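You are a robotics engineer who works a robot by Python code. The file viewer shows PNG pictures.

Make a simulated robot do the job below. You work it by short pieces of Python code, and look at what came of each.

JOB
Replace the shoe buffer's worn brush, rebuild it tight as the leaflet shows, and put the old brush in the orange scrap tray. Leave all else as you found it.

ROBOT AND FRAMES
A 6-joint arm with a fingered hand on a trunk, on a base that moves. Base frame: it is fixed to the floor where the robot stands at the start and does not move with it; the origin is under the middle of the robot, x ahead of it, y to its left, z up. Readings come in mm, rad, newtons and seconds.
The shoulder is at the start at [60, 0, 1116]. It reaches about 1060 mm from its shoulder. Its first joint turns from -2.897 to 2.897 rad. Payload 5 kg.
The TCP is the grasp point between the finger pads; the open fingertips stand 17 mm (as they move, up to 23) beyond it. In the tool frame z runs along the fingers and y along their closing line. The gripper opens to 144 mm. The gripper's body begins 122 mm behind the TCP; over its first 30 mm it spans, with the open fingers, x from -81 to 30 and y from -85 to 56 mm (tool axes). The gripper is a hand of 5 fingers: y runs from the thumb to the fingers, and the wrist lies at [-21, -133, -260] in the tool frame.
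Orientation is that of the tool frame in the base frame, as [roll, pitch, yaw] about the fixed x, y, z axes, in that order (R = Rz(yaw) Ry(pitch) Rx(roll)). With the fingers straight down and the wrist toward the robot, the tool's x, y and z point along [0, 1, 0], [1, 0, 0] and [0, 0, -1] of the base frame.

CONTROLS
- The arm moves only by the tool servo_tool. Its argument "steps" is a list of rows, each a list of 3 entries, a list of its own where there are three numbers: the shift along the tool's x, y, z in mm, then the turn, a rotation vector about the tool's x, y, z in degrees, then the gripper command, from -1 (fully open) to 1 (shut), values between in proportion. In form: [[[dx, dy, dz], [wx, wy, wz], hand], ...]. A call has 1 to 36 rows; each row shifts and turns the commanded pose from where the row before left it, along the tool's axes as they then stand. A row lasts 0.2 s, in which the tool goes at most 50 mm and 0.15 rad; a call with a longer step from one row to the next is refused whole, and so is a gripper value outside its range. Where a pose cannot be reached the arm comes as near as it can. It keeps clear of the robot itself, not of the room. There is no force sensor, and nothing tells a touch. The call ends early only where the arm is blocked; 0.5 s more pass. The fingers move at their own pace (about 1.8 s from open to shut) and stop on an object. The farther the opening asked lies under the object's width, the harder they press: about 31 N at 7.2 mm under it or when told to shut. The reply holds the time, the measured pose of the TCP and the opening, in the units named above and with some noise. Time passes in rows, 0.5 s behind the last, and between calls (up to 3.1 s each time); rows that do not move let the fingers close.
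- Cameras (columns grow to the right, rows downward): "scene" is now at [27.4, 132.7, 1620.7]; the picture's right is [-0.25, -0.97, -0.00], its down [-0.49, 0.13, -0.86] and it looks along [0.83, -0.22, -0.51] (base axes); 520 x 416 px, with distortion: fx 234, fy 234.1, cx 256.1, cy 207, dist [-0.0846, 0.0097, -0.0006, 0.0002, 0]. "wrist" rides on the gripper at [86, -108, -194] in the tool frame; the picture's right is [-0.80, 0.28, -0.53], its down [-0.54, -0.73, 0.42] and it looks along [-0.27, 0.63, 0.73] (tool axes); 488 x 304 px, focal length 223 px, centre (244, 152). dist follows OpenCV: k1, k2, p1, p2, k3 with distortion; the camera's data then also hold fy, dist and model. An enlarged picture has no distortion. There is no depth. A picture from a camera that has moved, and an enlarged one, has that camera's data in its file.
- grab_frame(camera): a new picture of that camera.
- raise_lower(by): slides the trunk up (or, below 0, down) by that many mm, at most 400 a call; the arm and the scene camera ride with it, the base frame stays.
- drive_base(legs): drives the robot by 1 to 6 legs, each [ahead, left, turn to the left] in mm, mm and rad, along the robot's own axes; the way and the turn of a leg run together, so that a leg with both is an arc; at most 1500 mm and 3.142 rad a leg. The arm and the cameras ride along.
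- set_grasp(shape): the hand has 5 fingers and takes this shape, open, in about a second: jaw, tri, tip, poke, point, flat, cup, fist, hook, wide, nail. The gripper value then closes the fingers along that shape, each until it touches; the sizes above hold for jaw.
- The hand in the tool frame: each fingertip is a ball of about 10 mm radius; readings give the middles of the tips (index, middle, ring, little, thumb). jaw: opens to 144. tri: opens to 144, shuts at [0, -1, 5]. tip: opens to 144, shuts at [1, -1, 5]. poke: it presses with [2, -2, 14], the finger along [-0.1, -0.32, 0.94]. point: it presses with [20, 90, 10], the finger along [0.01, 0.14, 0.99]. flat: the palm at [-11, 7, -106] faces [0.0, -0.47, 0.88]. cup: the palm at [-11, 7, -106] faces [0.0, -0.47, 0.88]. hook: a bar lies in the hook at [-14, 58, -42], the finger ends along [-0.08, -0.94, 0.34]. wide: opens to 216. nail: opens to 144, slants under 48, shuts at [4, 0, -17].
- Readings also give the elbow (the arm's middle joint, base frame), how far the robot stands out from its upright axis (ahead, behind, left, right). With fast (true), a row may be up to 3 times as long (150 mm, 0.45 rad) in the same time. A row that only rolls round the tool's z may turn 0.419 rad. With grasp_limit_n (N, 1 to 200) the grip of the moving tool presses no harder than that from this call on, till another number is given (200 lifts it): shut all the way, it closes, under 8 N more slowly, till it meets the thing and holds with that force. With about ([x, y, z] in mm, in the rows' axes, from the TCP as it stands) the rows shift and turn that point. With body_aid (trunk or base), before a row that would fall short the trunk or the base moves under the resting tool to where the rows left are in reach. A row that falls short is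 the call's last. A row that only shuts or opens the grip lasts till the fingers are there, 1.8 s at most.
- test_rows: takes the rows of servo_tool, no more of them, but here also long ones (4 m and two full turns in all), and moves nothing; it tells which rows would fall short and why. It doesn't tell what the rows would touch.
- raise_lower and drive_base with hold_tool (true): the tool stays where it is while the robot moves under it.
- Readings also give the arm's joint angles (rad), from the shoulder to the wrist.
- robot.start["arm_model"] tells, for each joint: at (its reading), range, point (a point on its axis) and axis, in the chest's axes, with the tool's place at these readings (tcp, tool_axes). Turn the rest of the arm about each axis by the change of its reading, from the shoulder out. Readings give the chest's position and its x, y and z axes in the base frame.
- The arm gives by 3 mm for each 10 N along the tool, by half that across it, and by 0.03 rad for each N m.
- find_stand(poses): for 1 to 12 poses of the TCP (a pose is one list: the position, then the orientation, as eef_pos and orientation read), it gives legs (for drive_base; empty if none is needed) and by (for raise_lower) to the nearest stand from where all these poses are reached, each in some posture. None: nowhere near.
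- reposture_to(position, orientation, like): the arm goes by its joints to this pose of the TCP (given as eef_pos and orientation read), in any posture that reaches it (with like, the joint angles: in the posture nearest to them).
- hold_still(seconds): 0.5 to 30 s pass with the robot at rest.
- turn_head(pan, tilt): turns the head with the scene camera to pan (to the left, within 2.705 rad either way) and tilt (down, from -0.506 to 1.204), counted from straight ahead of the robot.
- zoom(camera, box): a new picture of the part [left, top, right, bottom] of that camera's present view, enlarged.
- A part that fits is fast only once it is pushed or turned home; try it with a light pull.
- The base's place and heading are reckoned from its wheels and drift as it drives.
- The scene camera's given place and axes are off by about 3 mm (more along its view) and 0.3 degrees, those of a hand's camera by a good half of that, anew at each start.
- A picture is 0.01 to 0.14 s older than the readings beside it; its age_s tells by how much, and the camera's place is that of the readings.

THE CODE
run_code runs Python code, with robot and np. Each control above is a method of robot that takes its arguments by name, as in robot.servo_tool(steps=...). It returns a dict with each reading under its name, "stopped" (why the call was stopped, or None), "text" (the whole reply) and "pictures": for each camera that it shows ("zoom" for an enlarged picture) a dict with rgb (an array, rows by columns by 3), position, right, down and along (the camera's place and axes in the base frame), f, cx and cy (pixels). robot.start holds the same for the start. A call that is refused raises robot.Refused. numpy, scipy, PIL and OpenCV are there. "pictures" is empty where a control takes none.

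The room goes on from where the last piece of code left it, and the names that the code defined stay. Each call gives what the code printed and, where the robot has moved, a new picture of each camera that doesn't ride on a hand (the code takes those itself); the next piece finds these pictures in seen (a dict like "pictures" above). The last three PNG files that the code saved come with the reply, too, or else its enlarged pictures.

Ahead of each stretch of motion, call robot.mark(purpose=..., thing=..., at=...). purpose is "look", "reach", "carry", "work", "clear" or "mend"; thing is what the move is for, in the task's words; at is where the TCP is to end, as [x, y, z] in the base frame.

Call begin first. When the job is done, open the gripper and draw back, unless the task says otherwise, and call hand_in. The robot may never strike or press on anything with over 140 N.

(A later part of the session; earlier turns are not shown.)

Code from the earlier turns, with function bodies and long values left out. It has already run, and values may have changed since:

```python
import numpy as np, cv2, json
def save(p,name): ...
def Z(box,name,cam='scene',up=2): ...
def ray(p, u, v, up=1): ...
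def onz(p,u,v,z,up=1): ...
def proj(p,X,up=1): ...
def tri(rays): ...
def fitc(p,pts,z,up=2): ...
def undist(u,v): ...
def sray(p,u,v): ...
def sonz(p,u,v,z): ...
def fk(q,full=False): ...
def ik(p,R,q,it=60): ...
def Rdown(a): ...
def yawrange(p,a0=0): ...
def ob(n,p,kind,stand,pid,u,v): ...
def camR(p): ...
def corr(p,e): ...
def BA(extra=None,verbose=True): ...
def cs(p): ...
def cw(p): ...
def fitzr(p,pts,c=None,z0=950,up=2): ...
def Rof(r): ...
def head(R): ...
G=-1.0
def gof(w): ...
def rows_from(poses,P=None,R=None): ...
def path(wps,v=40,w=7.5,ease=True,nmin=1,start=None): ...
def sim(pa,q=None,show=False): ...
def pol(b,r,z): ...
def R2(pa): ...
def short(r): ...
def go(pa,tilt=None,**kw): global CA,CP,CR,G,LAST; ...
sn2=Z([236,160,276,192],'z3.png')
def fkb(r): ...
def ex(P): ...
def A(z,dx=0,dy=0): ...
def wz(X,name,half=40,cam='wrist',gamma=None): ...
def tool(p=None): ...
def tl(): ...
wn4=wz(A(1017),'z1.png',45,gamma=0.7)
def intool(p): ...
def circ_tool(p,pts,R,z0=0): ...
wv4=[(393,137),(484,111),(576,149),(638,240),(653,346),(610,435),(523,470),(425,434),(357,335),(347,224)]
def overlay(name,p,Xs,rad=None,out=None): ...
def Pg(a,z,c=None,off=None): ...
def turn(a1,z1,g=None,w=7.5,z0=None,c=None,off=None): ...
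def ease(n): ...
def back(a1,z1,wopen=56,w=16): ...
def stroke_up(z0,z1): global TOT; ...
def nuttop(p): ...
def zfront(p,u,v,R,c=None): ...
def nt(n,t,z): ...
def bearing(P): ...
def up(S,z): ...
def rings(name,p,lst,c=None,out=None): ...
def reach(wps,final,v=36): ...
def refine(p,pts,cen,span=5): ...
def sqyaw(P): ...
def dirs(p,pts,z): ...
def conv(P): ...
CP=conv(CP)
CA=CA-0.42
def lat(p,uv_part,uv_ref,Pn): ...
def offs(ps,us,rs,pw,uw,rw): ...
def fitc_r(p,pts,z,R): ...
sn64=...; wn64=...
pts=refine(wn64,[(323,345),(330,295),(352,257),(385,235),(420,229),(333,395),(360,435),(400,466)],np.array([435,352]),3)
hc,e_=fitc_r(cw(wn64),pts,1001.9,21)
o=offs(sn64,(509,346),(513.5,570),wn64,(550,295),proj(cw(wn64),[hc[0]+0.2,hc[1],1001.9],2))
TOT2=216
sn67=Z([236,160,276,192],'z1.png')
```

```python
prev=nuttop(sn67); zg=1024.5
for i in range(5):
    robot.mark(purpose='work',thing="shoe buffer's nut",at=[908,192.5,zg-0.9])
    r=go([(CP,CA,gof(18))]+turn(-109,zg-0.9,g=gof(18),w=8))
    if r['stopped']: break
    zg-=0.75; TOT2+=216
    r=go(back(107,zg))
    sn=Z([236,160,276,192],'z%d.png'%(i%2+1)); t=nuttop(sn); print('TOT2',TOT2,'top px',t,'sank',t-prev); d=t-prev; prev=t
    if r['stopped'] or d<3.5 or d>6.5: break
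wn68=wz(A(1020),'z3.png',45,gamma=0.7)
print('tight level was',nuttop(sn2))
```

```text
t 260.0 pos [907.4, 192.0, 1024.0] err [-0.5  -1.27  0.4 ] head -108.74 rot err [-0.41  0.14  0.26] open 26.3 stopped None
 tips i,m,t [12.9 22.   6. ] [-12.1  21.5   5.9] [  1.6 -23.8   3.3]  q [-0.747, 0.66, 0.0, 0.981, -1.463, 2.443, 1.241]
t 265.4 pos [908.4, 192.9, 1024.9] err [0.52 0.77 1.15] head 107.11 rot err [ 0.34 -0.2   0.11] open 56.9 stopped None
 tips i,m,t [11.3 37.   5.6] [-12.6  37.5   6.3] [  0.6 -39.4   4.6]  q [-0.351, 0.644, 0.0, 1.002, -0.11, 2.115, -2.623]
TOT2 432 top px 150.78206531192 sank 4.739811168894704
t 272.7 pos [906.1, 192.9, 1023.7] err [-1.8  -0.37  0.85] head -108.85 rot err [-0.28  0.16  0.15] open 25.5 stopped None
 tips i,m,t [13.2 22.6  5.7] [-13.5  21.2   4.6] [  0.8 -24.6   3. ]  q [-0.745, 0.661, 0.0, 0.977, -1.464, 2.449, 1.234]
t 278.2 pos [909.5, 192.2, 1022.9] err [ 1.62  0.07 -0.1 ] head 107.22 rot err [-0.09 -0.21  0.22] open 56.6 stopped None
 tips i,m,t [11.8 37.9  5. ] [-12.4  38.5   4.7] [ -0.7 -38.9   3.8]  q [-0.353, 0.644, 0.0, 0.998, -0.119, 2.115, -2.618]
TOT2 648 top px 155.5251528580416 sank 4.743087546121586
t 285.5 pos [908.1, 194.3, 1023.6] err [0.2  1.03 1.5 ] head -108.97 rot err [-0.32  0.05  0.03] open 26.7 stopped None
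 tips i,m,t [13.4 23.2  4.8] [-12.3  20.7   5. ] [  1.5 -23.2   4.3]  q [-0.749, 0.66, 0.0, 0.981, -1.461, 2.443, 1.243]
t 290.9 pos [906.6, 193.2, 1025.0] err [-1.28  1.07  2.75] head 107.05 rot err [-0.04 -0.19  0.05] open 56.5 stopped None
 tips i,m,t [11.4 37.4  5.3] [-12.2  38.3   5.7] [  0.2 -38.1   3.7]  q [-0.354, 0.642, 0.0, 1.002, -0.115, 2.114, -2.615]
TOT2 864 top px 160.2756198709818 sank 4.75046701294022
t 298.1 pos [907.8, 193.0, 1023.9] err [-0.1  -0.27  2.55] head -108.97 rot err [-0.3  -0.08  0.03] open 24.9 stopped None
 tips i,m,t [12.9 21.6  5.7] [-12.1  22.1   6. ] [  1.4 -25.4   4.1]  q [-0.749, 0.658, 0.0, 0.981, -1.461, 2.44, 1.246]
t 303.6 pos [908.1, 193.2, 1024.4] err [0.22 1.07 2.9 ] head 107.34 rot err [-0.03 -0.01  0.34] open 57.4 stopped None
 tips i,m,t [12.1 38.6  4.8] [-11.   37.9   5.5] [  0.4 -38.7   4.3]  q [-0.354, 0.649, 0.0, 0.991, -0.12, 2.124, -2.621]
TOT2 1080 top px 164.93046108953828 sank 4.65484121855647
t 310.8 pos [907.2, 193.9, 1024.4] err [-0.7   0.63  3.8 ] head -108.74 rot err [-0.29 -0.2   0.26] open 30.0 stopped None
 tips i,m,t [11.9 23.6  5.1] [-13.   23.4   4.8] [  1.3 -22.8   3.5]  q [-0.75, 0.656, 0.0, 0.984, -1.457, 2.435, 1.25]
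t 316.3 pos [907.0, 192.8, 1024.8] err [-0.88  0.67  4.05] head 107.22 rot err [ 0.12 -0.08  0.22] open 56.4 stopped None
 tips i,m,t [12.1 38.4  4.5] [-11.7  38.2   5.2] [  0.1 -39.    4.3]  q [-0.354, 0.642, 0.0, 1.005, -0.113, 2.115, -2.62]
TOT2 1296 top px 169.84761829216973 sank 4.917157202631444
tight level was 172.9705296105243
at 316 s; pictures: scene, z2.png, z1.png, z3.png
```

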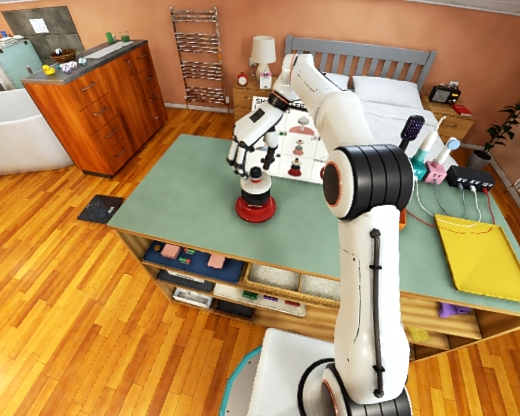

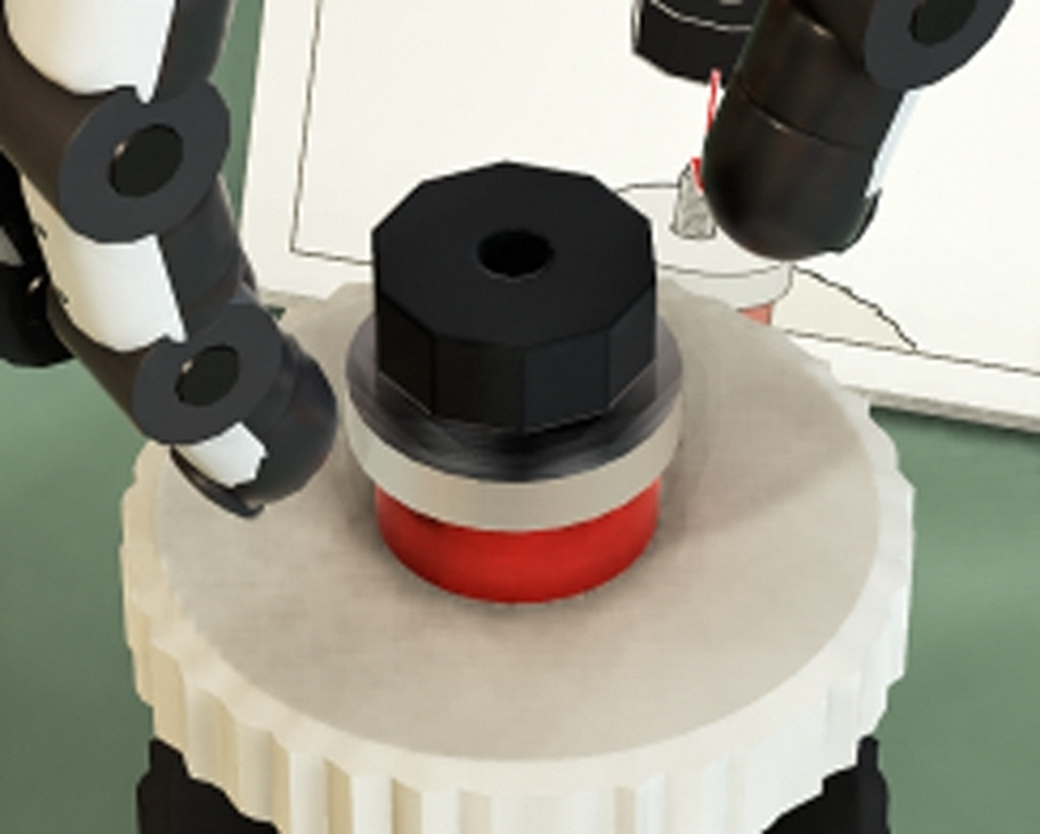

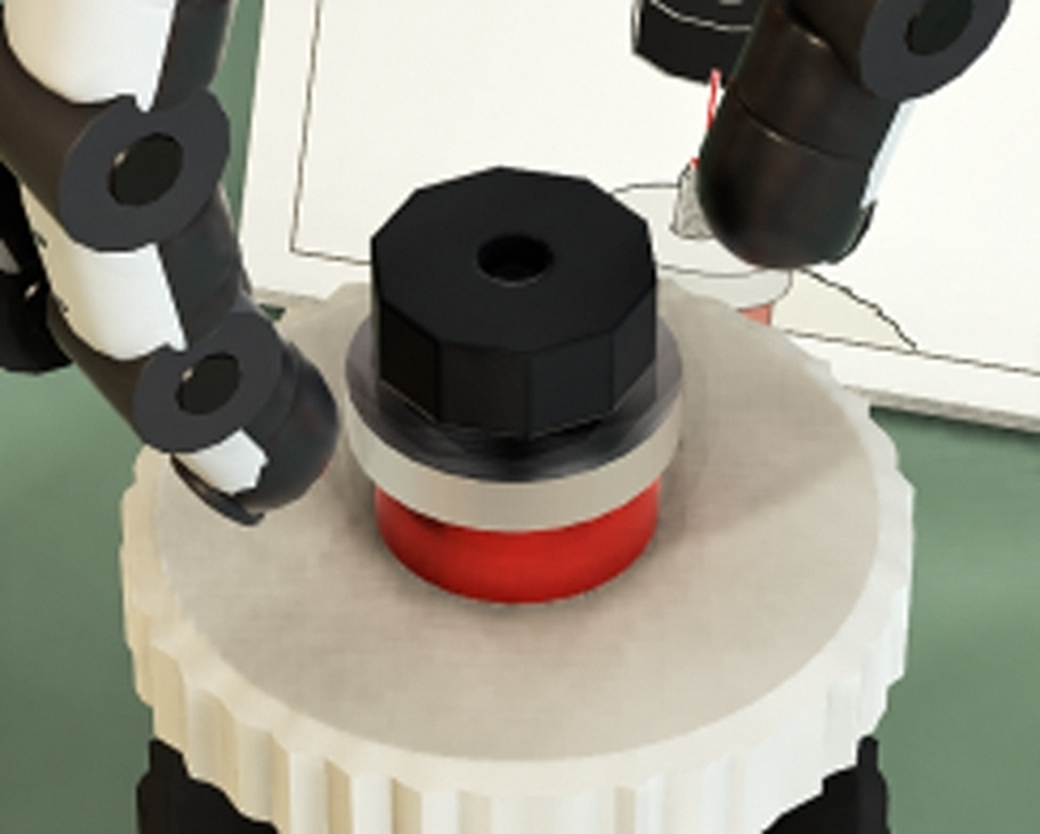

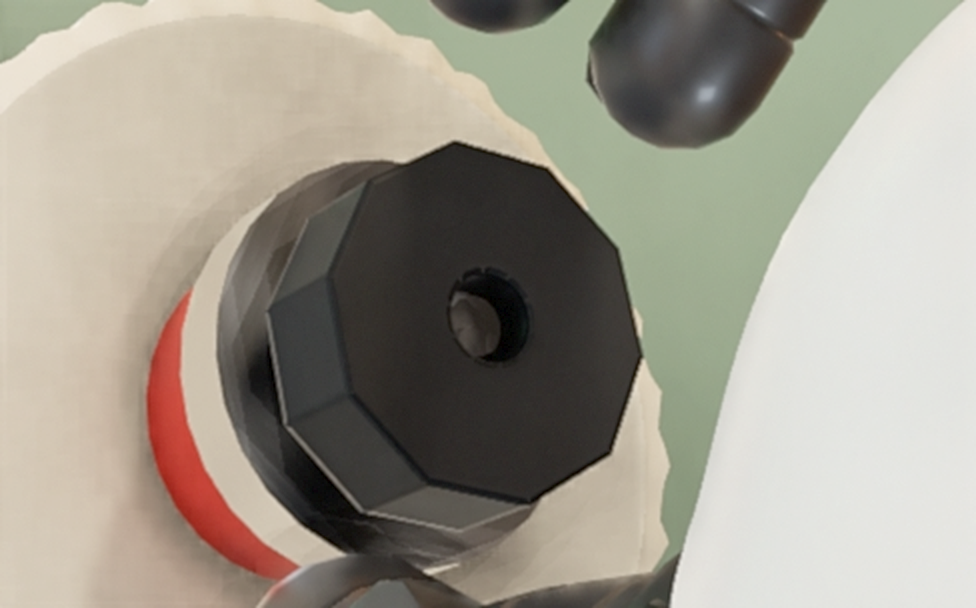

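```python
def nutyaw(p,pts,z):
    q=intool(p); V=np.array([onz(q,u,v,z,2)[:2] for u,v in pts]); x,e_=circ_tool(p,pts,17.9,z); V=np.array([onz(q,u,v,x[2],2)[:2] for u,v in pts])-x[:2]
    return x,e_,np.degrees(np.angle(np.exp(10j*np.arctan2(V[:,1],V[:,0])).sum())/10)
print(nutyaw(wn68,[(456,141),(546,167),(618,248),(642,355),(611,453),(531,503),(428,481),(351,395),(331,277),(368,183)],4))
print('start',nutyaw(wn4,wv4,-3))
robot.mark(purpose='work',thing="shoe buffer's nut",at=[908,192.5,1020])
CP=CP+[0,0,4.0]   # my reckoning of the height had slipped by 4 mm against the readings
AXC=np.array([907.9,192.4])
r=go([(Pg(107,1020.3),107,G),(Pg(107,1020.3),107,gof(16))],grasp_limit_n=200); tl()
wn69=wz(A(1020),'z1.png',45,gamma=0.6)
r=go(turn(-15,1019.7,w=8)); tl()
wn70=wz(A(1020),'z2.png',45,gamma=0.6); sn70=Z([225,160,287,226],'z3.png')
```

```text
(array([-1.47, -2.24,  6.07]), np.float64(0.15887570613016422), np.float64(-16.584893370791345))
start (array([-0.19,  1.27, -2.45]), np.float64(0.16181392139789352), np.float64(-9.424785430671799))
t 317.9 pos [907.0, 192.3, 1019.8] err [-1.08  0.47 -0.5 ] head 107.22 rot err [0.21 0.01 0.22] open 24.6 stopped None
 tips i,m,t [11.5 21.8  5.4] [-14.6  19.8   4.6] [ -0.2 -25.1   3.7]  q [-0.353, 0.648, 0.0, 1.009, -0.11, 2.107, -2.62]
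 cam-derived tcp [ 907.98  192.55 1020.58] err [-0.09  0.73  0.28] head 107.22 rot err [0.19 0.04 0.22]
t 322.1 pos [906.8, 192.6, 1019.9] err [-0.52  0.04  0.2 ] head -14.71 rot err [-0.02 -0.51  0.29] open 23.3 stopped None
 tips i,m,t [11.5 21.8  5.4] [-11.6  21.5   6.2] [ -1.8 -24.1   4.3]  q [-0.621, 0.086, 0.0, 1.794, -0.658, 0.831, 0.524]
 cam-derived tcp [ 907.14  193.19 1020.92] err [-0.18  0.64  1.22] head -14.67 rot err [ 0.08 -0.53  0.33]
at 322 s; pictures: scene, z1.png, z2.png, z3.png
```

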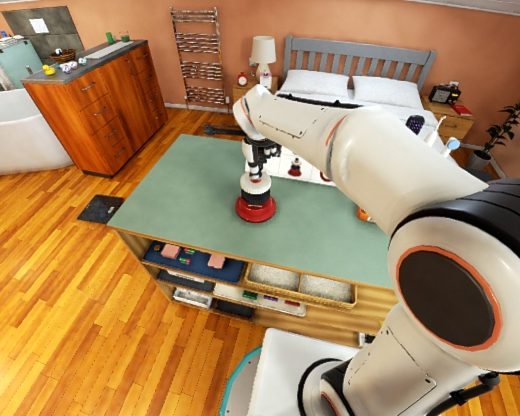

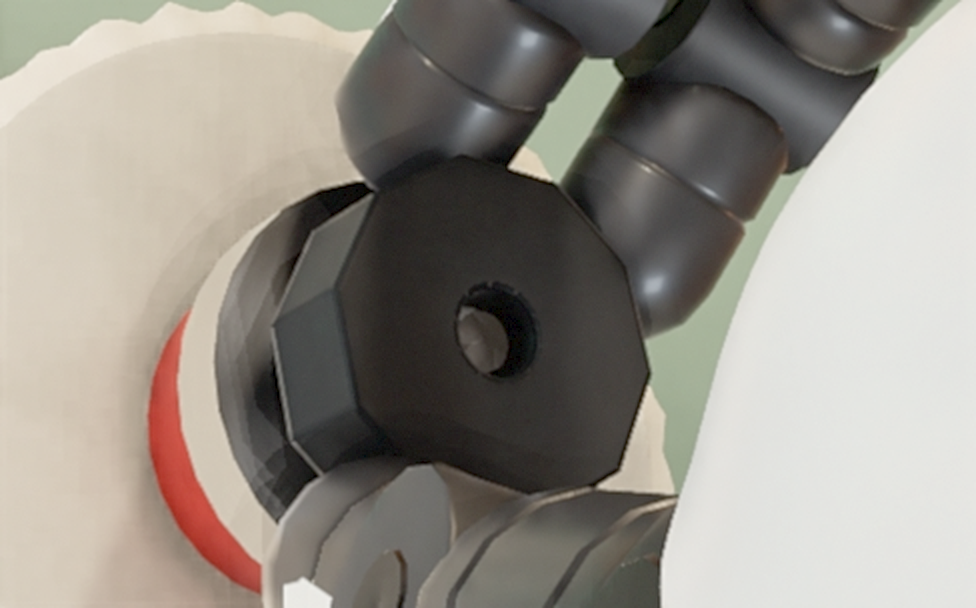

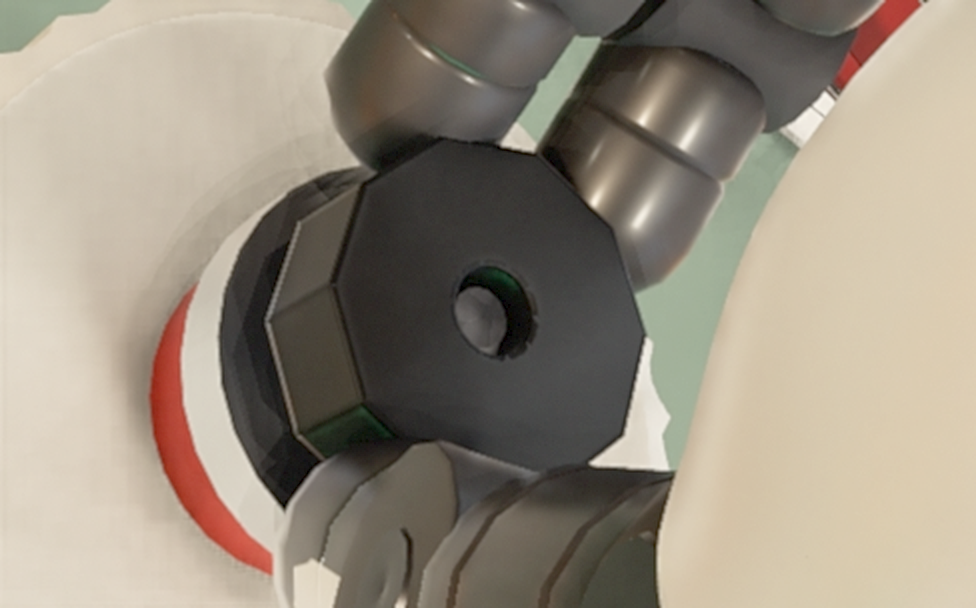

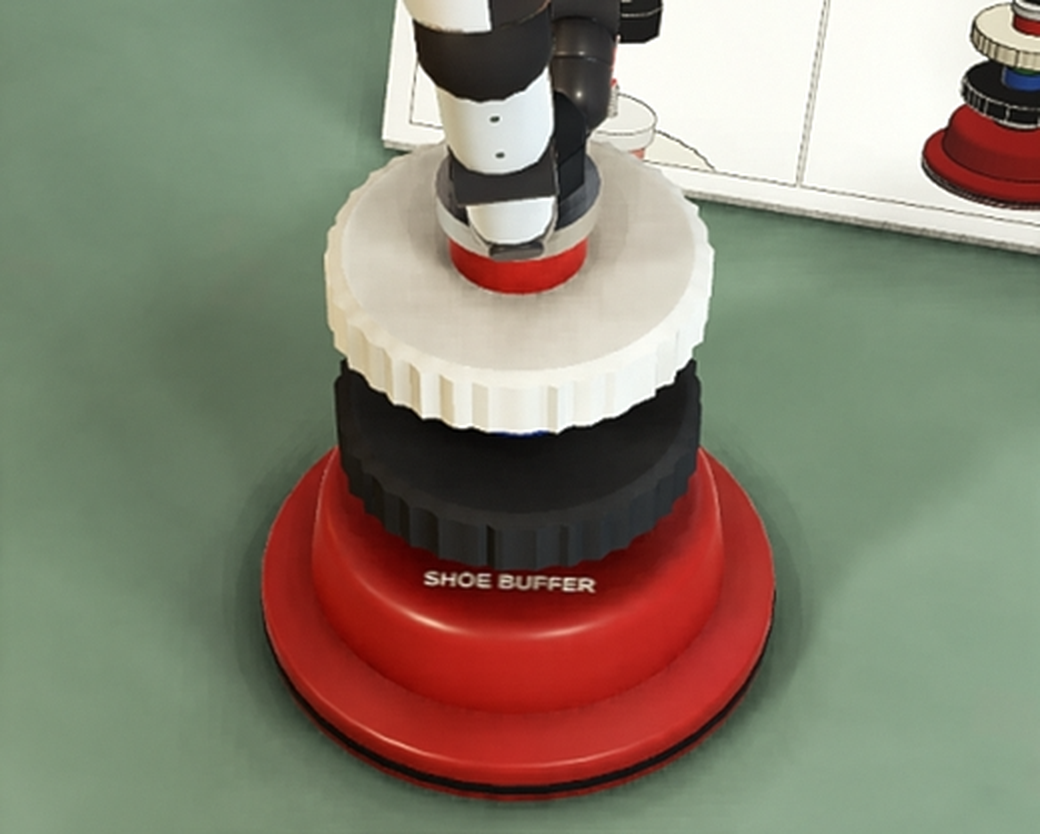

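```python
x,e_,ph=nutyaw(wn70,[(444,138),(537,154),(613,230),(644,337),(622,436),(364,403),(334,286),(362,182)],0); print(x,e_,ph,'base angle',(-14.7+90-ph)%36)
r=go(turn(-57,1019.3,w=6)); tl()
wn71=wz(A(1020),'z2.png',45,gamma=0.6); sn71=Z([225,160,287,226],'z3.png')
```

```text
[-2.32  0.25  2.14] 0.30590320345693556 14.635980028126822 base angle 24.664019971873174
t 324.3 pos [909.1, 194.1, 1020.8] err [1.53 1.2  1.5 ] head -56.83 rot err [-0.56 -0.36  0.17] open 21.2 stopped None
 tips i,m,t [13.9 19.7  5.1] [-11.9  22.7   7.5] [ -2.7 -21.    2.6]  q [-0.768, 0.279, 0.0, 1.553, -1.11, 1.468, 1.15]
 cam-derived tcp [ 908.91  194.77 1021.81] err [1.34 1.87 2.51] head -56.73 rot err [-0.62 -0.44  0.27]
at 324 s; pictures: scene, z2.png, z3.png
```

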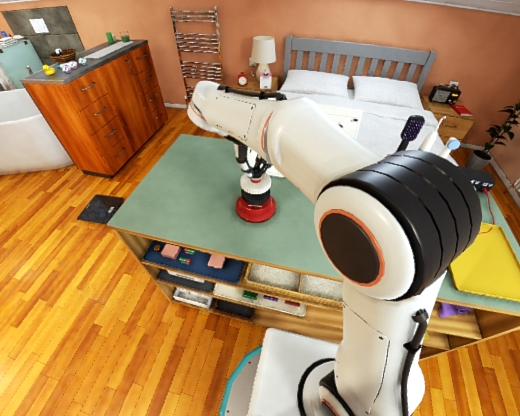

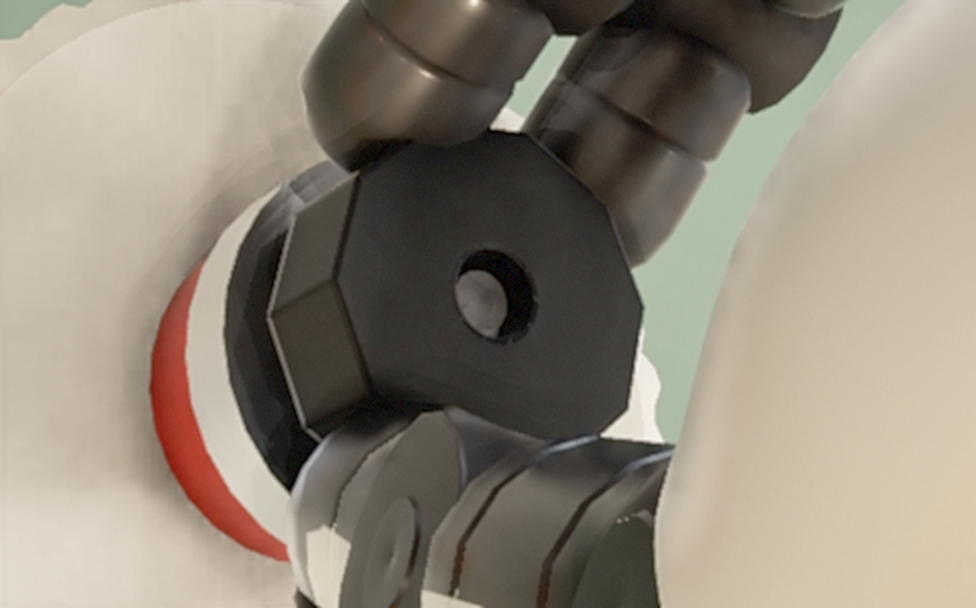

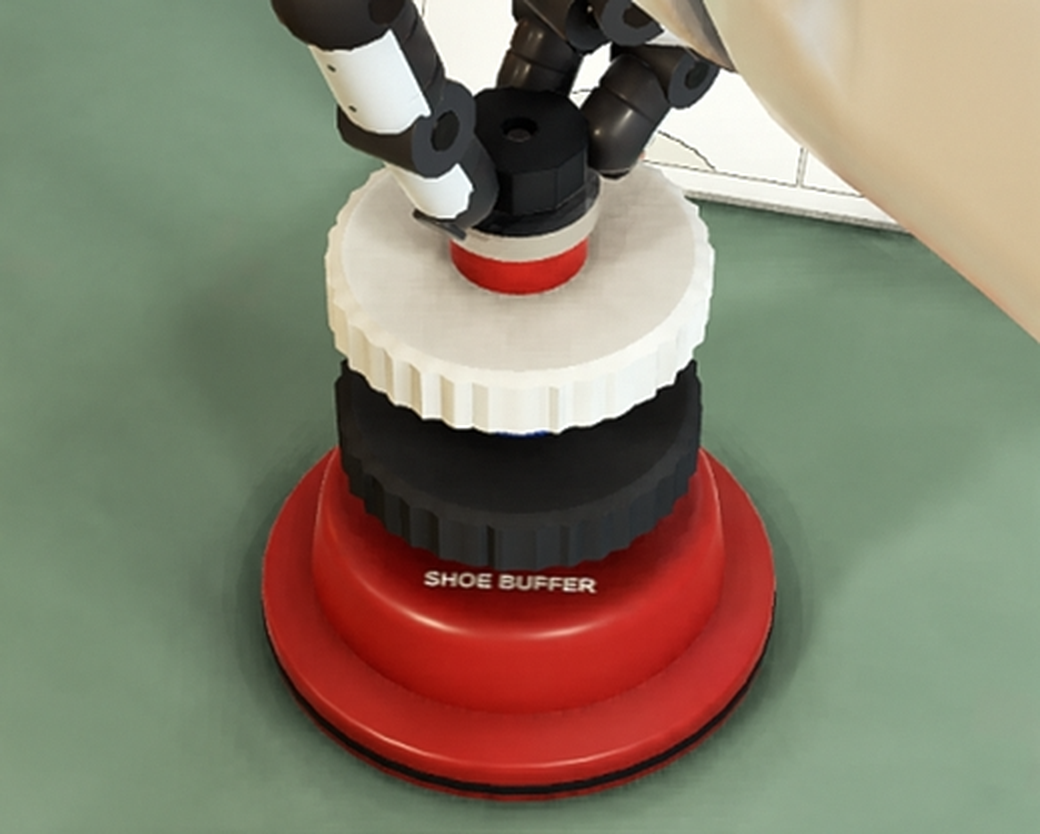

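```python
x,e_,ph=nutyaw(wn71,[(525,133),(605,203),(642,308),(627,412),(371,393),(335,277),(358,172)],0); print(x,e_,ph,'base angle',(-56.8+90-ph)%36)
r=go(turn(-81,1018.3,w=5)); tl()
wn72=wz(A(1020),'z2.png',45,gamma=0.6); sn72=Z([225,160,287,226],'z3.png'); sn72b=Z([236,160,276,192],'z1.png')
```

```text
[-3.1   1.31  1.89] 0.28960807265280053 11.198848359280213 base angle 22.00115164071979
t 326.0 pos [908.7, 192.9, 1019.4] err [ 0.89 -0.09  1.1 ] head -80.09 rot err [-0.41 -0.53  0.91] open 21.1 stopped None
 tips i,m,t [13.9 19.7  5.1] [-11.9  22.7   7.5] [ -3.9 -21.9   3.1]  q [-0.78, 0.435, 0.0, 1.335, -1.229, 1.857, 1.276]
 cam-derived tcp [ 907.8   193.97 1020.75] err [-0.    0.97  2.45] head -79.98 rot err [-0.39 -0.5   1.02]
at 326 s; pictures: scene, z2.png, z3.png, z1.png
```

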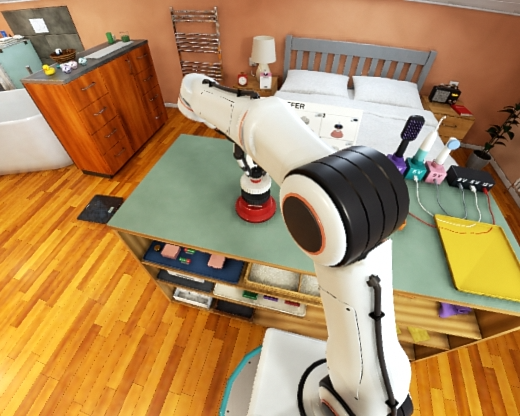

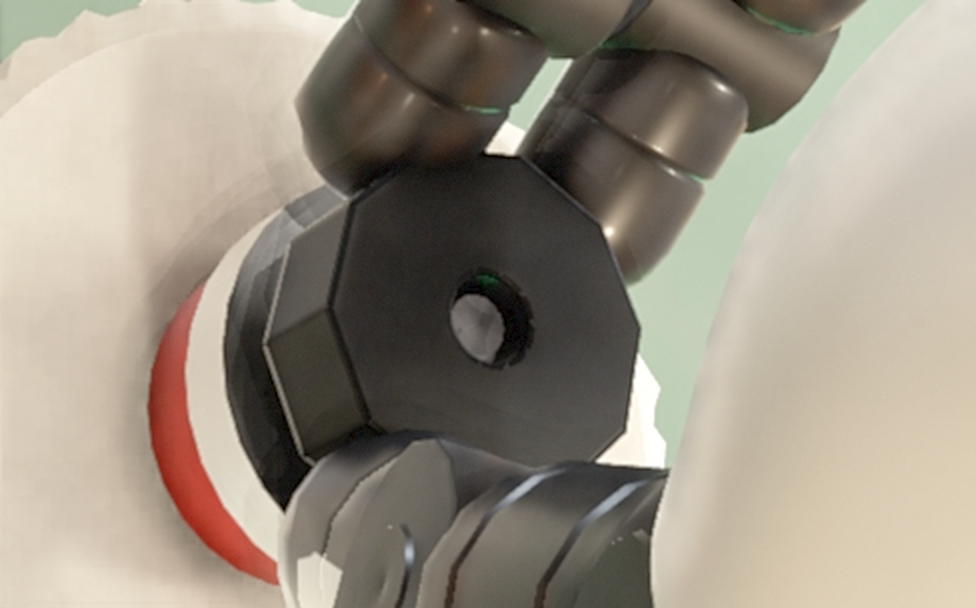

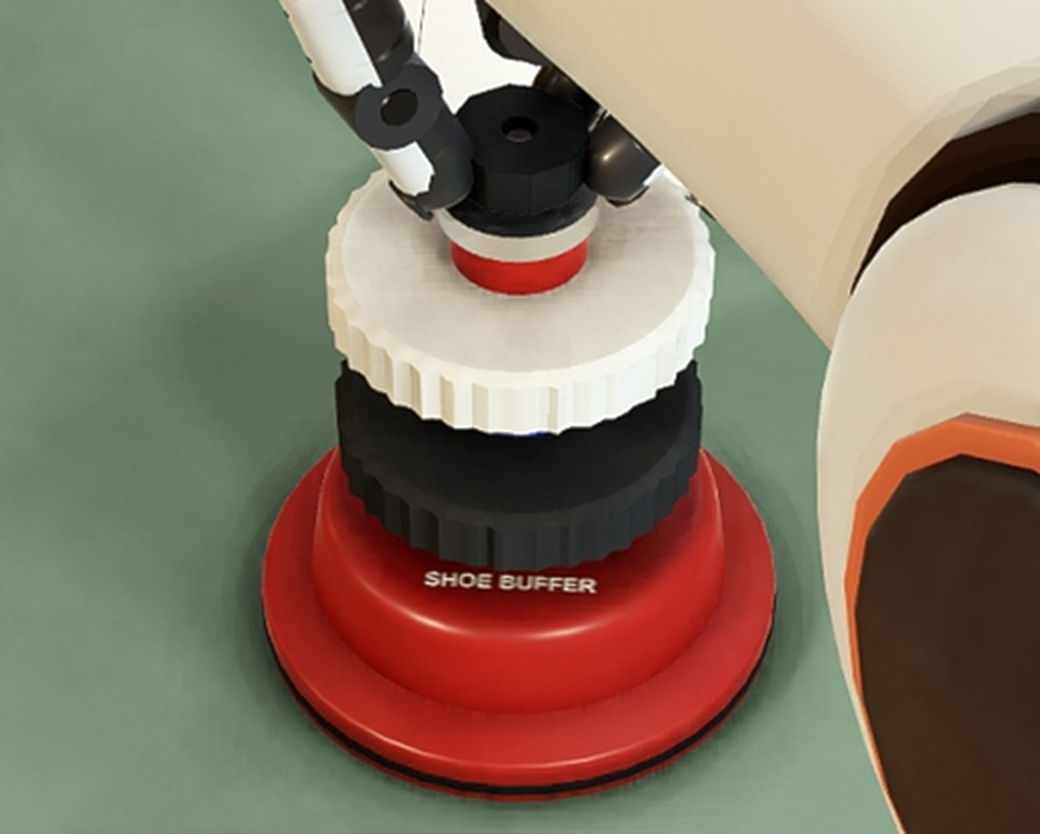

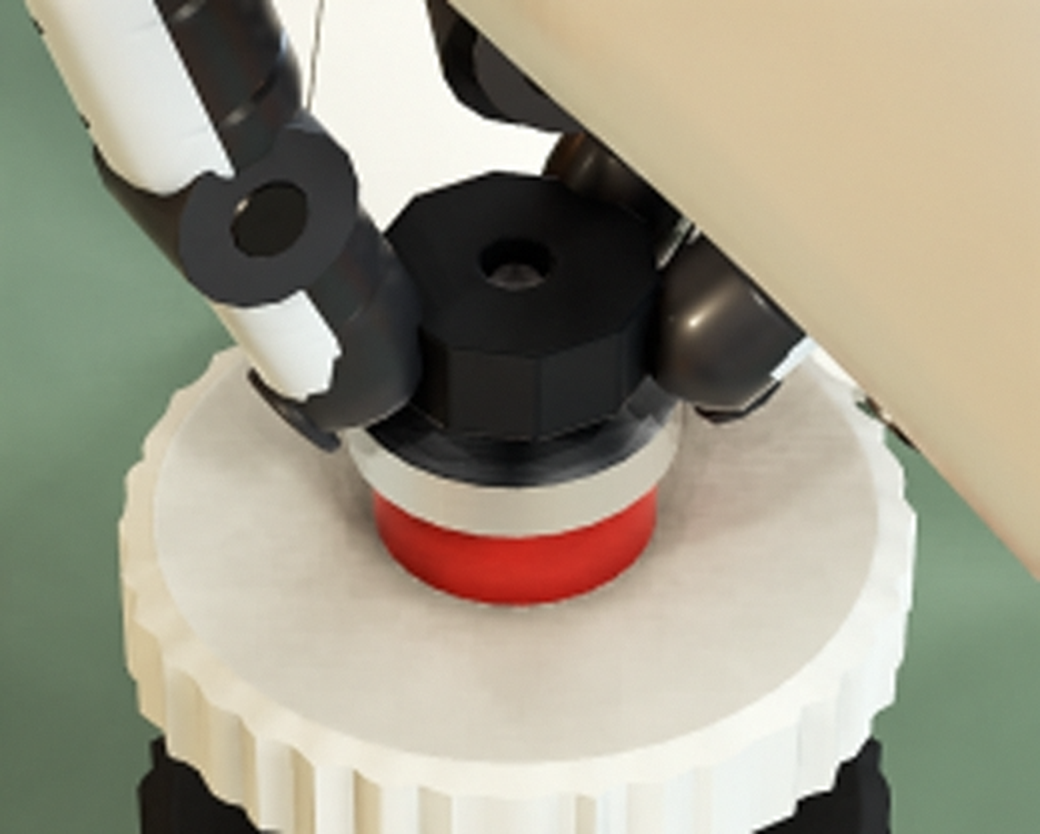

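```python
x,e_,ph=nutyaw(wn72,[(518,156),(597,222),(640,327),(625,431),(369,423),(331,308),(352,203)],0); print(x,e_,ph,'base angle',(-80.05+90-ph)%36)
r=go(turn(-101,1017.6,w=5)); tl()
wn73=wz(A(1020),'z2.png',45,gamma=0.6); sn73=Z([225,160,287,226],'z3.png'); sn73b=Z([236,160,276,192],'z1.png')
```

```text
[-2.88  0.77  1.89] 0.1753936394516984 9.28328749553529 base angle 0.6667125044647122
t 327.6 pos [906.4, 195.1, 1017.9] err [-1.61  2.11  0.3 ] head -100.83 rot err [-0.26 -0.24  0.17] open 19.7 stopped None
 tips i,m,t [13.9 18.4  5.3] [-13.3  17.1   5.4] [ -1.2 -18.8   3.2]  q [-0.763, 0.592, 0.0, 1.098, -1.361, 2.244, 1.297]
 cam-derived tcp [ 907.87  193.98 1020.36] err [-0.14  0.99  2.76] head -100.68 rot err [-0.4  -0.26  0.32]
at 328 s; pictures: scene, z2.png, z3.png, z1.png
```

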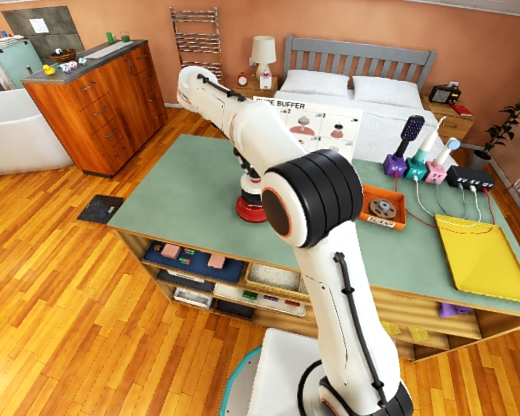

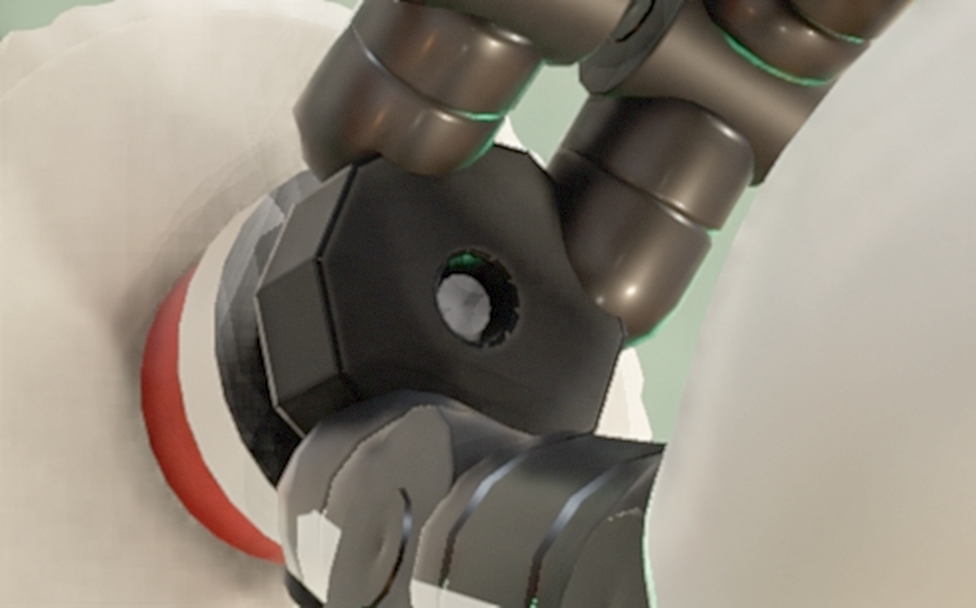

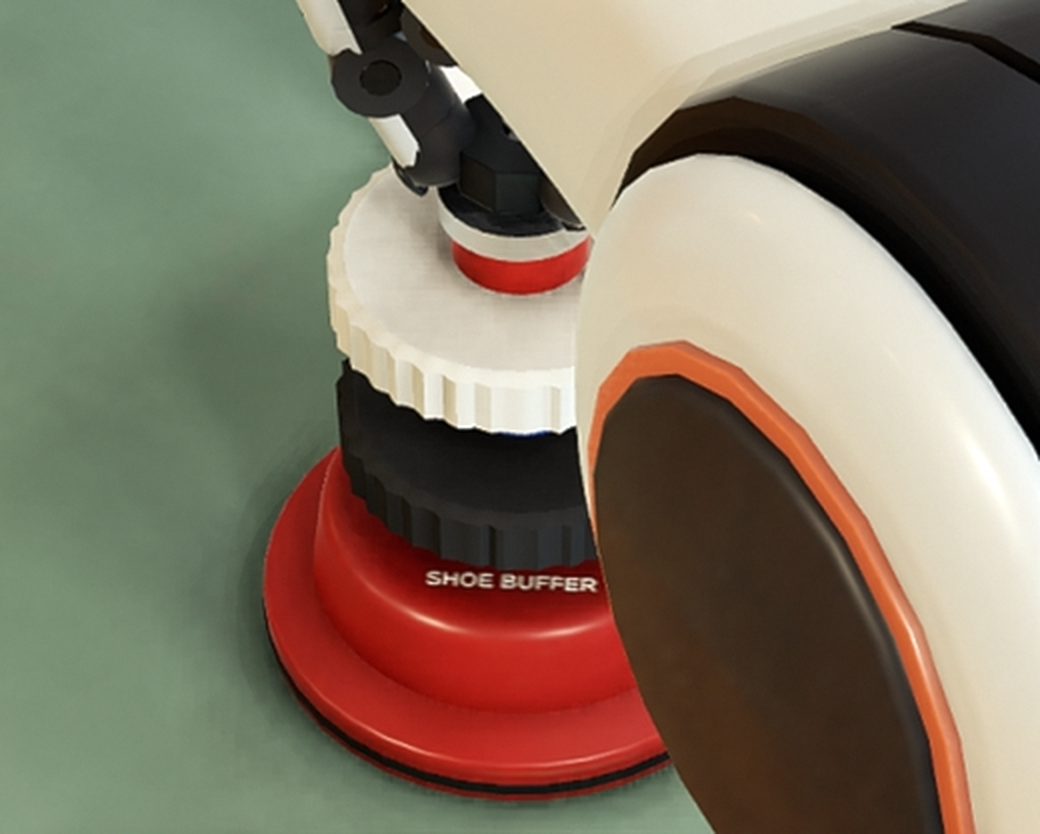

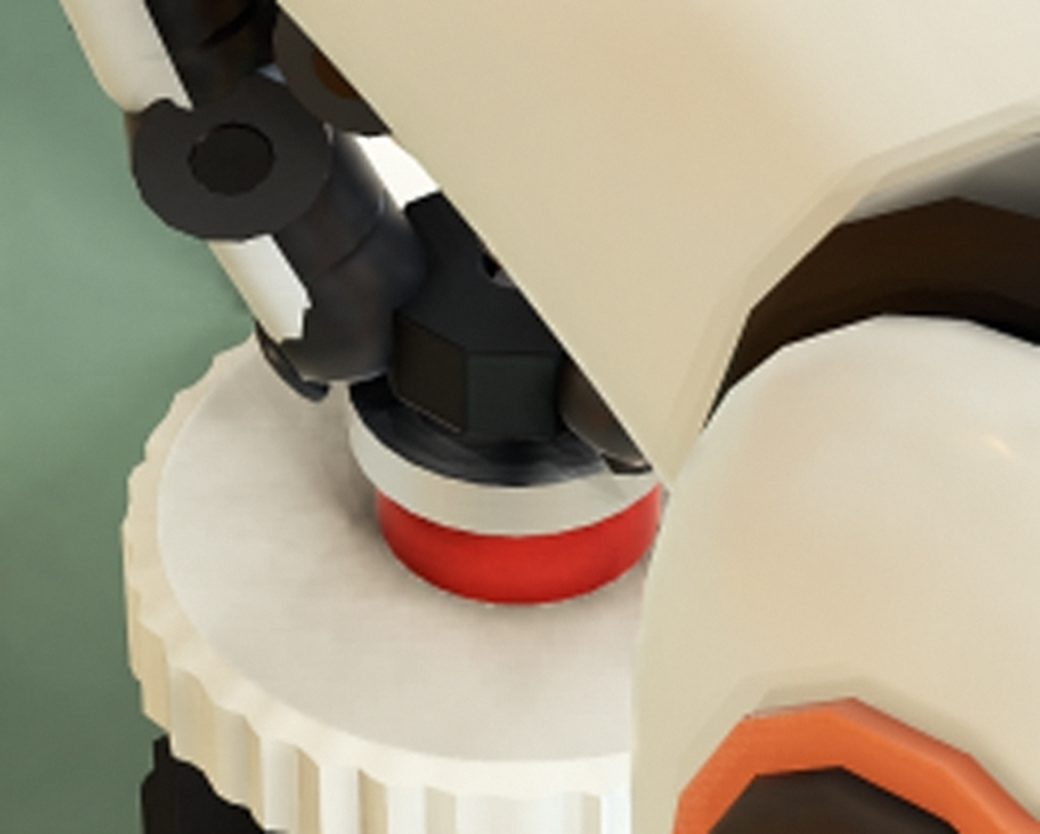

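```python
x,e_,ph=nutyaw(wn73,[(530,152),(626,326),(600,425),(343,373),(319,258),(353,163)],0); print(x,e_,ph,'base angle',(-100.75+90-ph)%36)
robot.mark(purpose='work',thing="shoe buffer's nut",at=[908,192.5,1018])
r=go(back(104.5,1017.6)); tl()
sn74=Z([236,160,276,192],'z1.png'); print(nuttop(sn74),nuttop(sn2)); wn74=wz(A(1020),'z2.png',45,gamma=0.6)
```

```text
[-0.14  2.17  1.05] 0.2656283615599868 17.74947120099424 base angle 7.50052879900576
t 332.9 pos [906.3, 193.2, 1018.2] err [-1.75  1.38  0.6 ] head 104.53 rot err [-0.03 -0.24  0.03] open 54.7 stopped None
 tips i,m,t [12.9 37.8  5.7] [-11.3  38.    6.4] [  0.3 -38.9   5.1]  q [-0.349, 0.62, 0.0, 1.054, -0.072, 2.044, -2.562]
 cam-derived tcp [ 907.04  192.6  1018.38] err [-1.01  0.78  0.78] head 104.58 rot err [-0.14 -0.1   0.08]
174.32375005509965 172.9705296105243
at 333 s; pictures: scene, z1.png, z2.png
```

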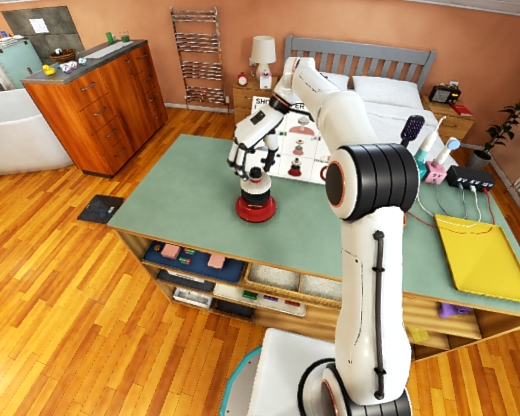

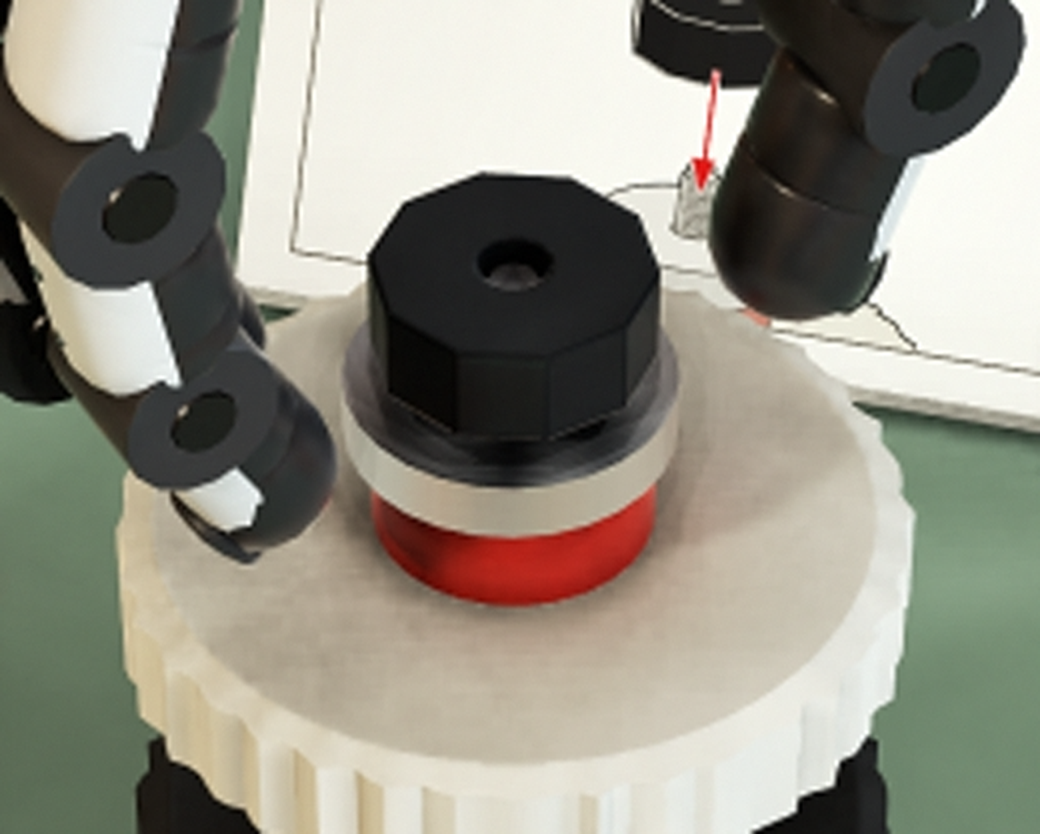

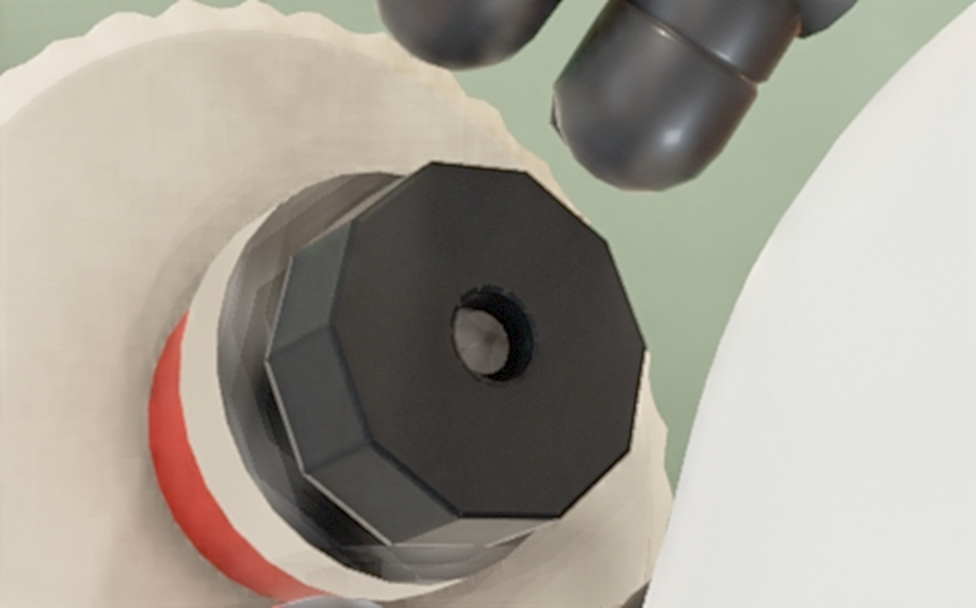

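```python
x,e_,ph=nutyaw(wn74,[(432,161),(525,171),(606,241),(646,349),(630,452),(560,519),(459,516),(372,443),(333,326),(353,220)],0); print(x,e_,ph,'base angle',(104.55+90-ph)%36)
AXC=np.array([908.3,192.4])
r=go([(Pg(104.5,1017.2),104.5,G),(Pg(104.5,1017.2),104.5,gof(10))]); tl()
wn75=wz(A(1020),'z1.png',45,gamma=0.6)
r=go(turn(74.5,1017.1,w=5)); tl()
wn76=wz(A(1020),'z2.png',45,gamma=0.6); sn76=Z([236,160,276,192],'z3.png'); print(nuttop(sn76))
```

```text
[-1.36 -1.48 -0.43] 0.22850106432021988 9.953106201475912 base angle 4.596893798524093
t 334.7 pos [907.2, 190.9, 1017.7] err [-1.25 -0.92  0.5 ] head 104.41 rot err [ 0.32  0.26 -0.09] open 26.0 stopped None
 tips i,m,t [11.7 18.9  4.2] [-12.2  23.4   5.2] [  2.4 -21.4   2.7]  q [-0.344, 0.625, 0.0, 1.051, -0.066, 2.051, -2.564]
 cam-derived tcp [ 906.44  190.37 1018.04] err [-2.01 -1.45  0.84] head 104.44 rot err [ 0.42  0.2  -0.06]
t 336.9 pos [904.7, 193.2, 1018.3] err [-3.44  1.38  1.2 ] head 74.84 rot err [0.06 0.1  0.34] open 19.5 stopped None
 tips i,m,t [11.5 15.4  3.1] [-11.5  18.8   5.1] [  5.2 -19.4   3. ]  q [-0.326, 0.396, 0.0, 1.389, 0.218, 1.525, -1.991]
 cam-derived tcp [ 904.91  193.16 1019.78] err [-3.23  1.34  2.68] head 74.89 rot err [ 0.05 -0.06  0.39]
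172.1228698264721
at 337 s; pictures: scene, z1.png, z2.png, z3.png
```

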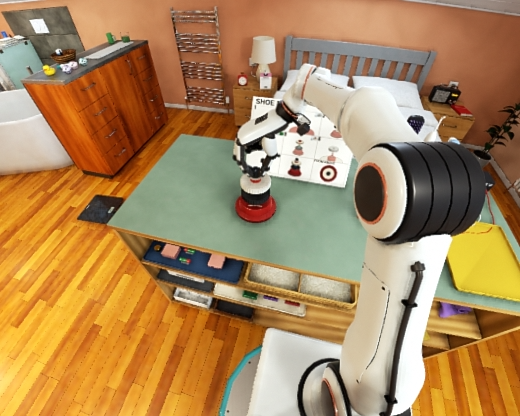

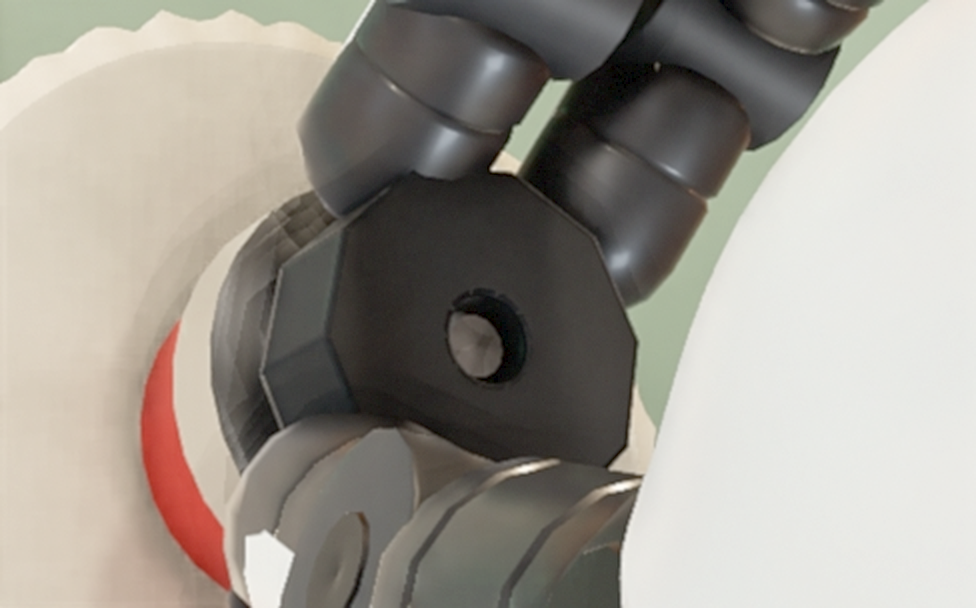

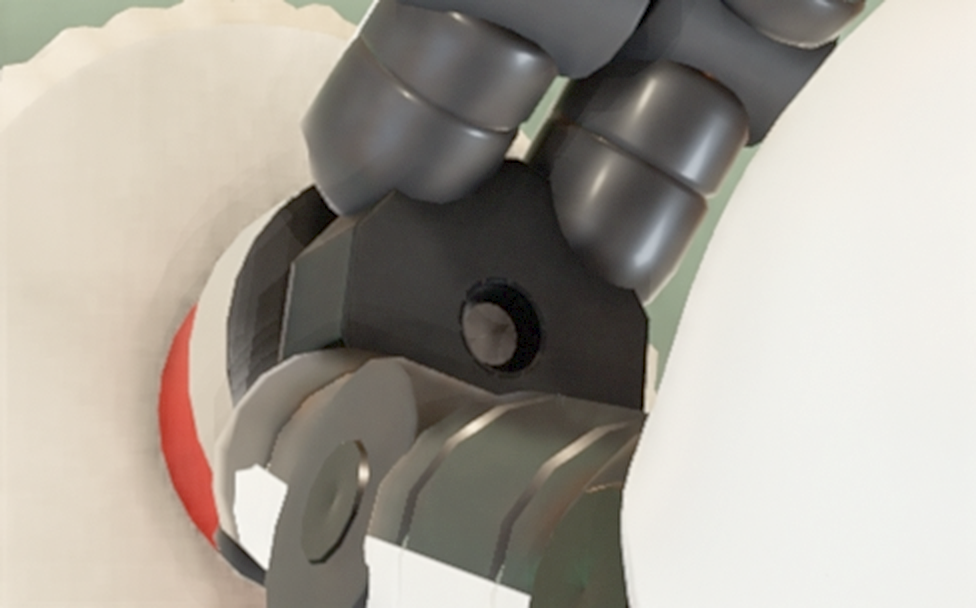

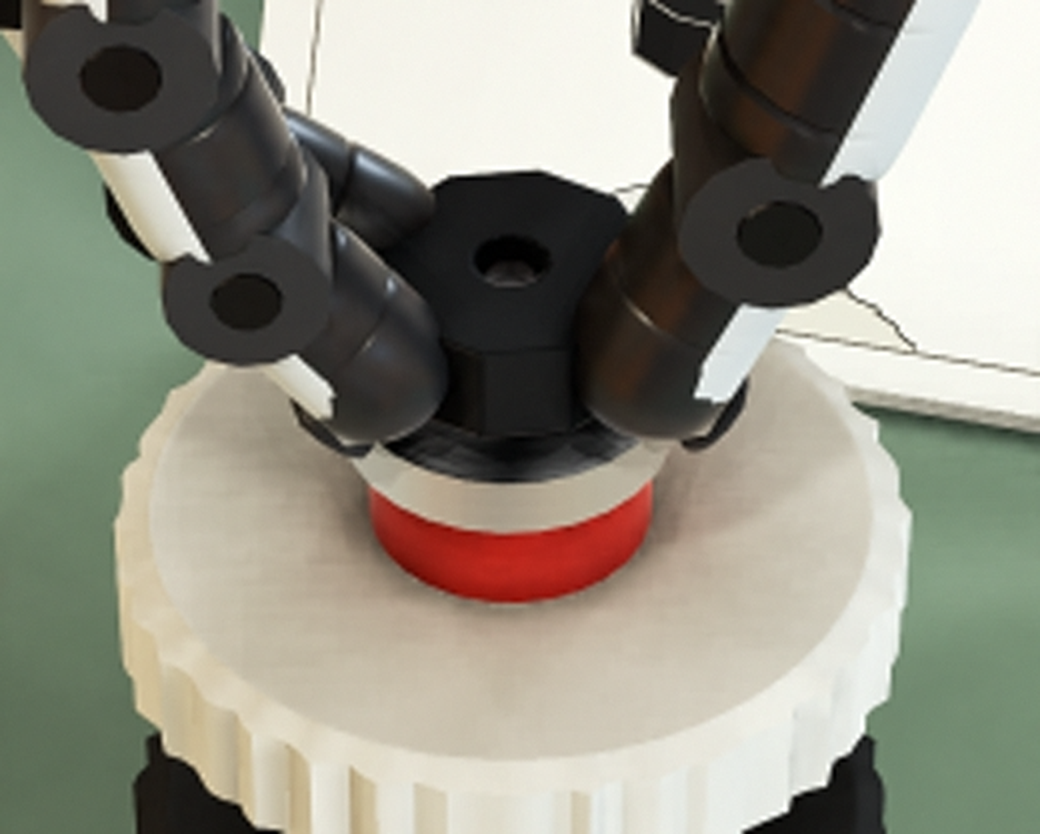

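```python
r=go([(CP,CA,gof(48))]); tl()
sn77=Z([236,160,276,192],'z1.png'); wn77=wz(A(1020),'z2.png',45,gamma=0.6)
def shift(pa_,pb_,box):
    x0,y0,x1,y1=[v//2 for v in box]
    a=pa_['rgb'][y0:y1,x0:x1].astype(np.float32).mean(2); b=pb_['rgb'][y0:y1,x0:x1].astype(np.float32).mean(2)
    W=np.eye(2,3,dtype=np.float32); _,W=cv2.findTransformECC(a,b,W,cv2.MOTION_TRANSLATION,(3,200,1e-6),None,3); return W[:,2]*2
for n_,s_ in dict(sn67=sn67,sn74=sn74,sn76=sn76,sn77=sn77).items():
    print(n_,round(nuttop(s_),2),'leaflet shift',shift(sn2,s_,(880,320,1036,450)))
```

```text
t 338.6 pos [907.0, 194.5, 1017.8] err [-1.14  2.68  0.7 ] head 74.73 rot err [-0.09  0.02  0.23] open 49.1 stopped None
 tips i,m,t [12.2 32.7  5.2] [-12.1  33.3   4.6] [  0.4 -35.9   4.2]  q [-0.326, 0.4, 0.0, 1.389, 0.22, 1.518, -1.99]
 cam-derived tcp [ 907.89  192.79 1018.46] err [-0.25  0.97  1.36] head 74.85 rot err [-0.1  -0.16  0.35]
sn67 146.04 leaflet shift [0.42 0.02]
sn74 174.32 leaflet shift [ 0.12 -0.09]
sn76 172.12 leaflet shift [-0.81  0.18]
sn77 173.34 leaflet shift [0.46 0.29]
at 339 s; pictures: scene, z1.png, z2.png
```

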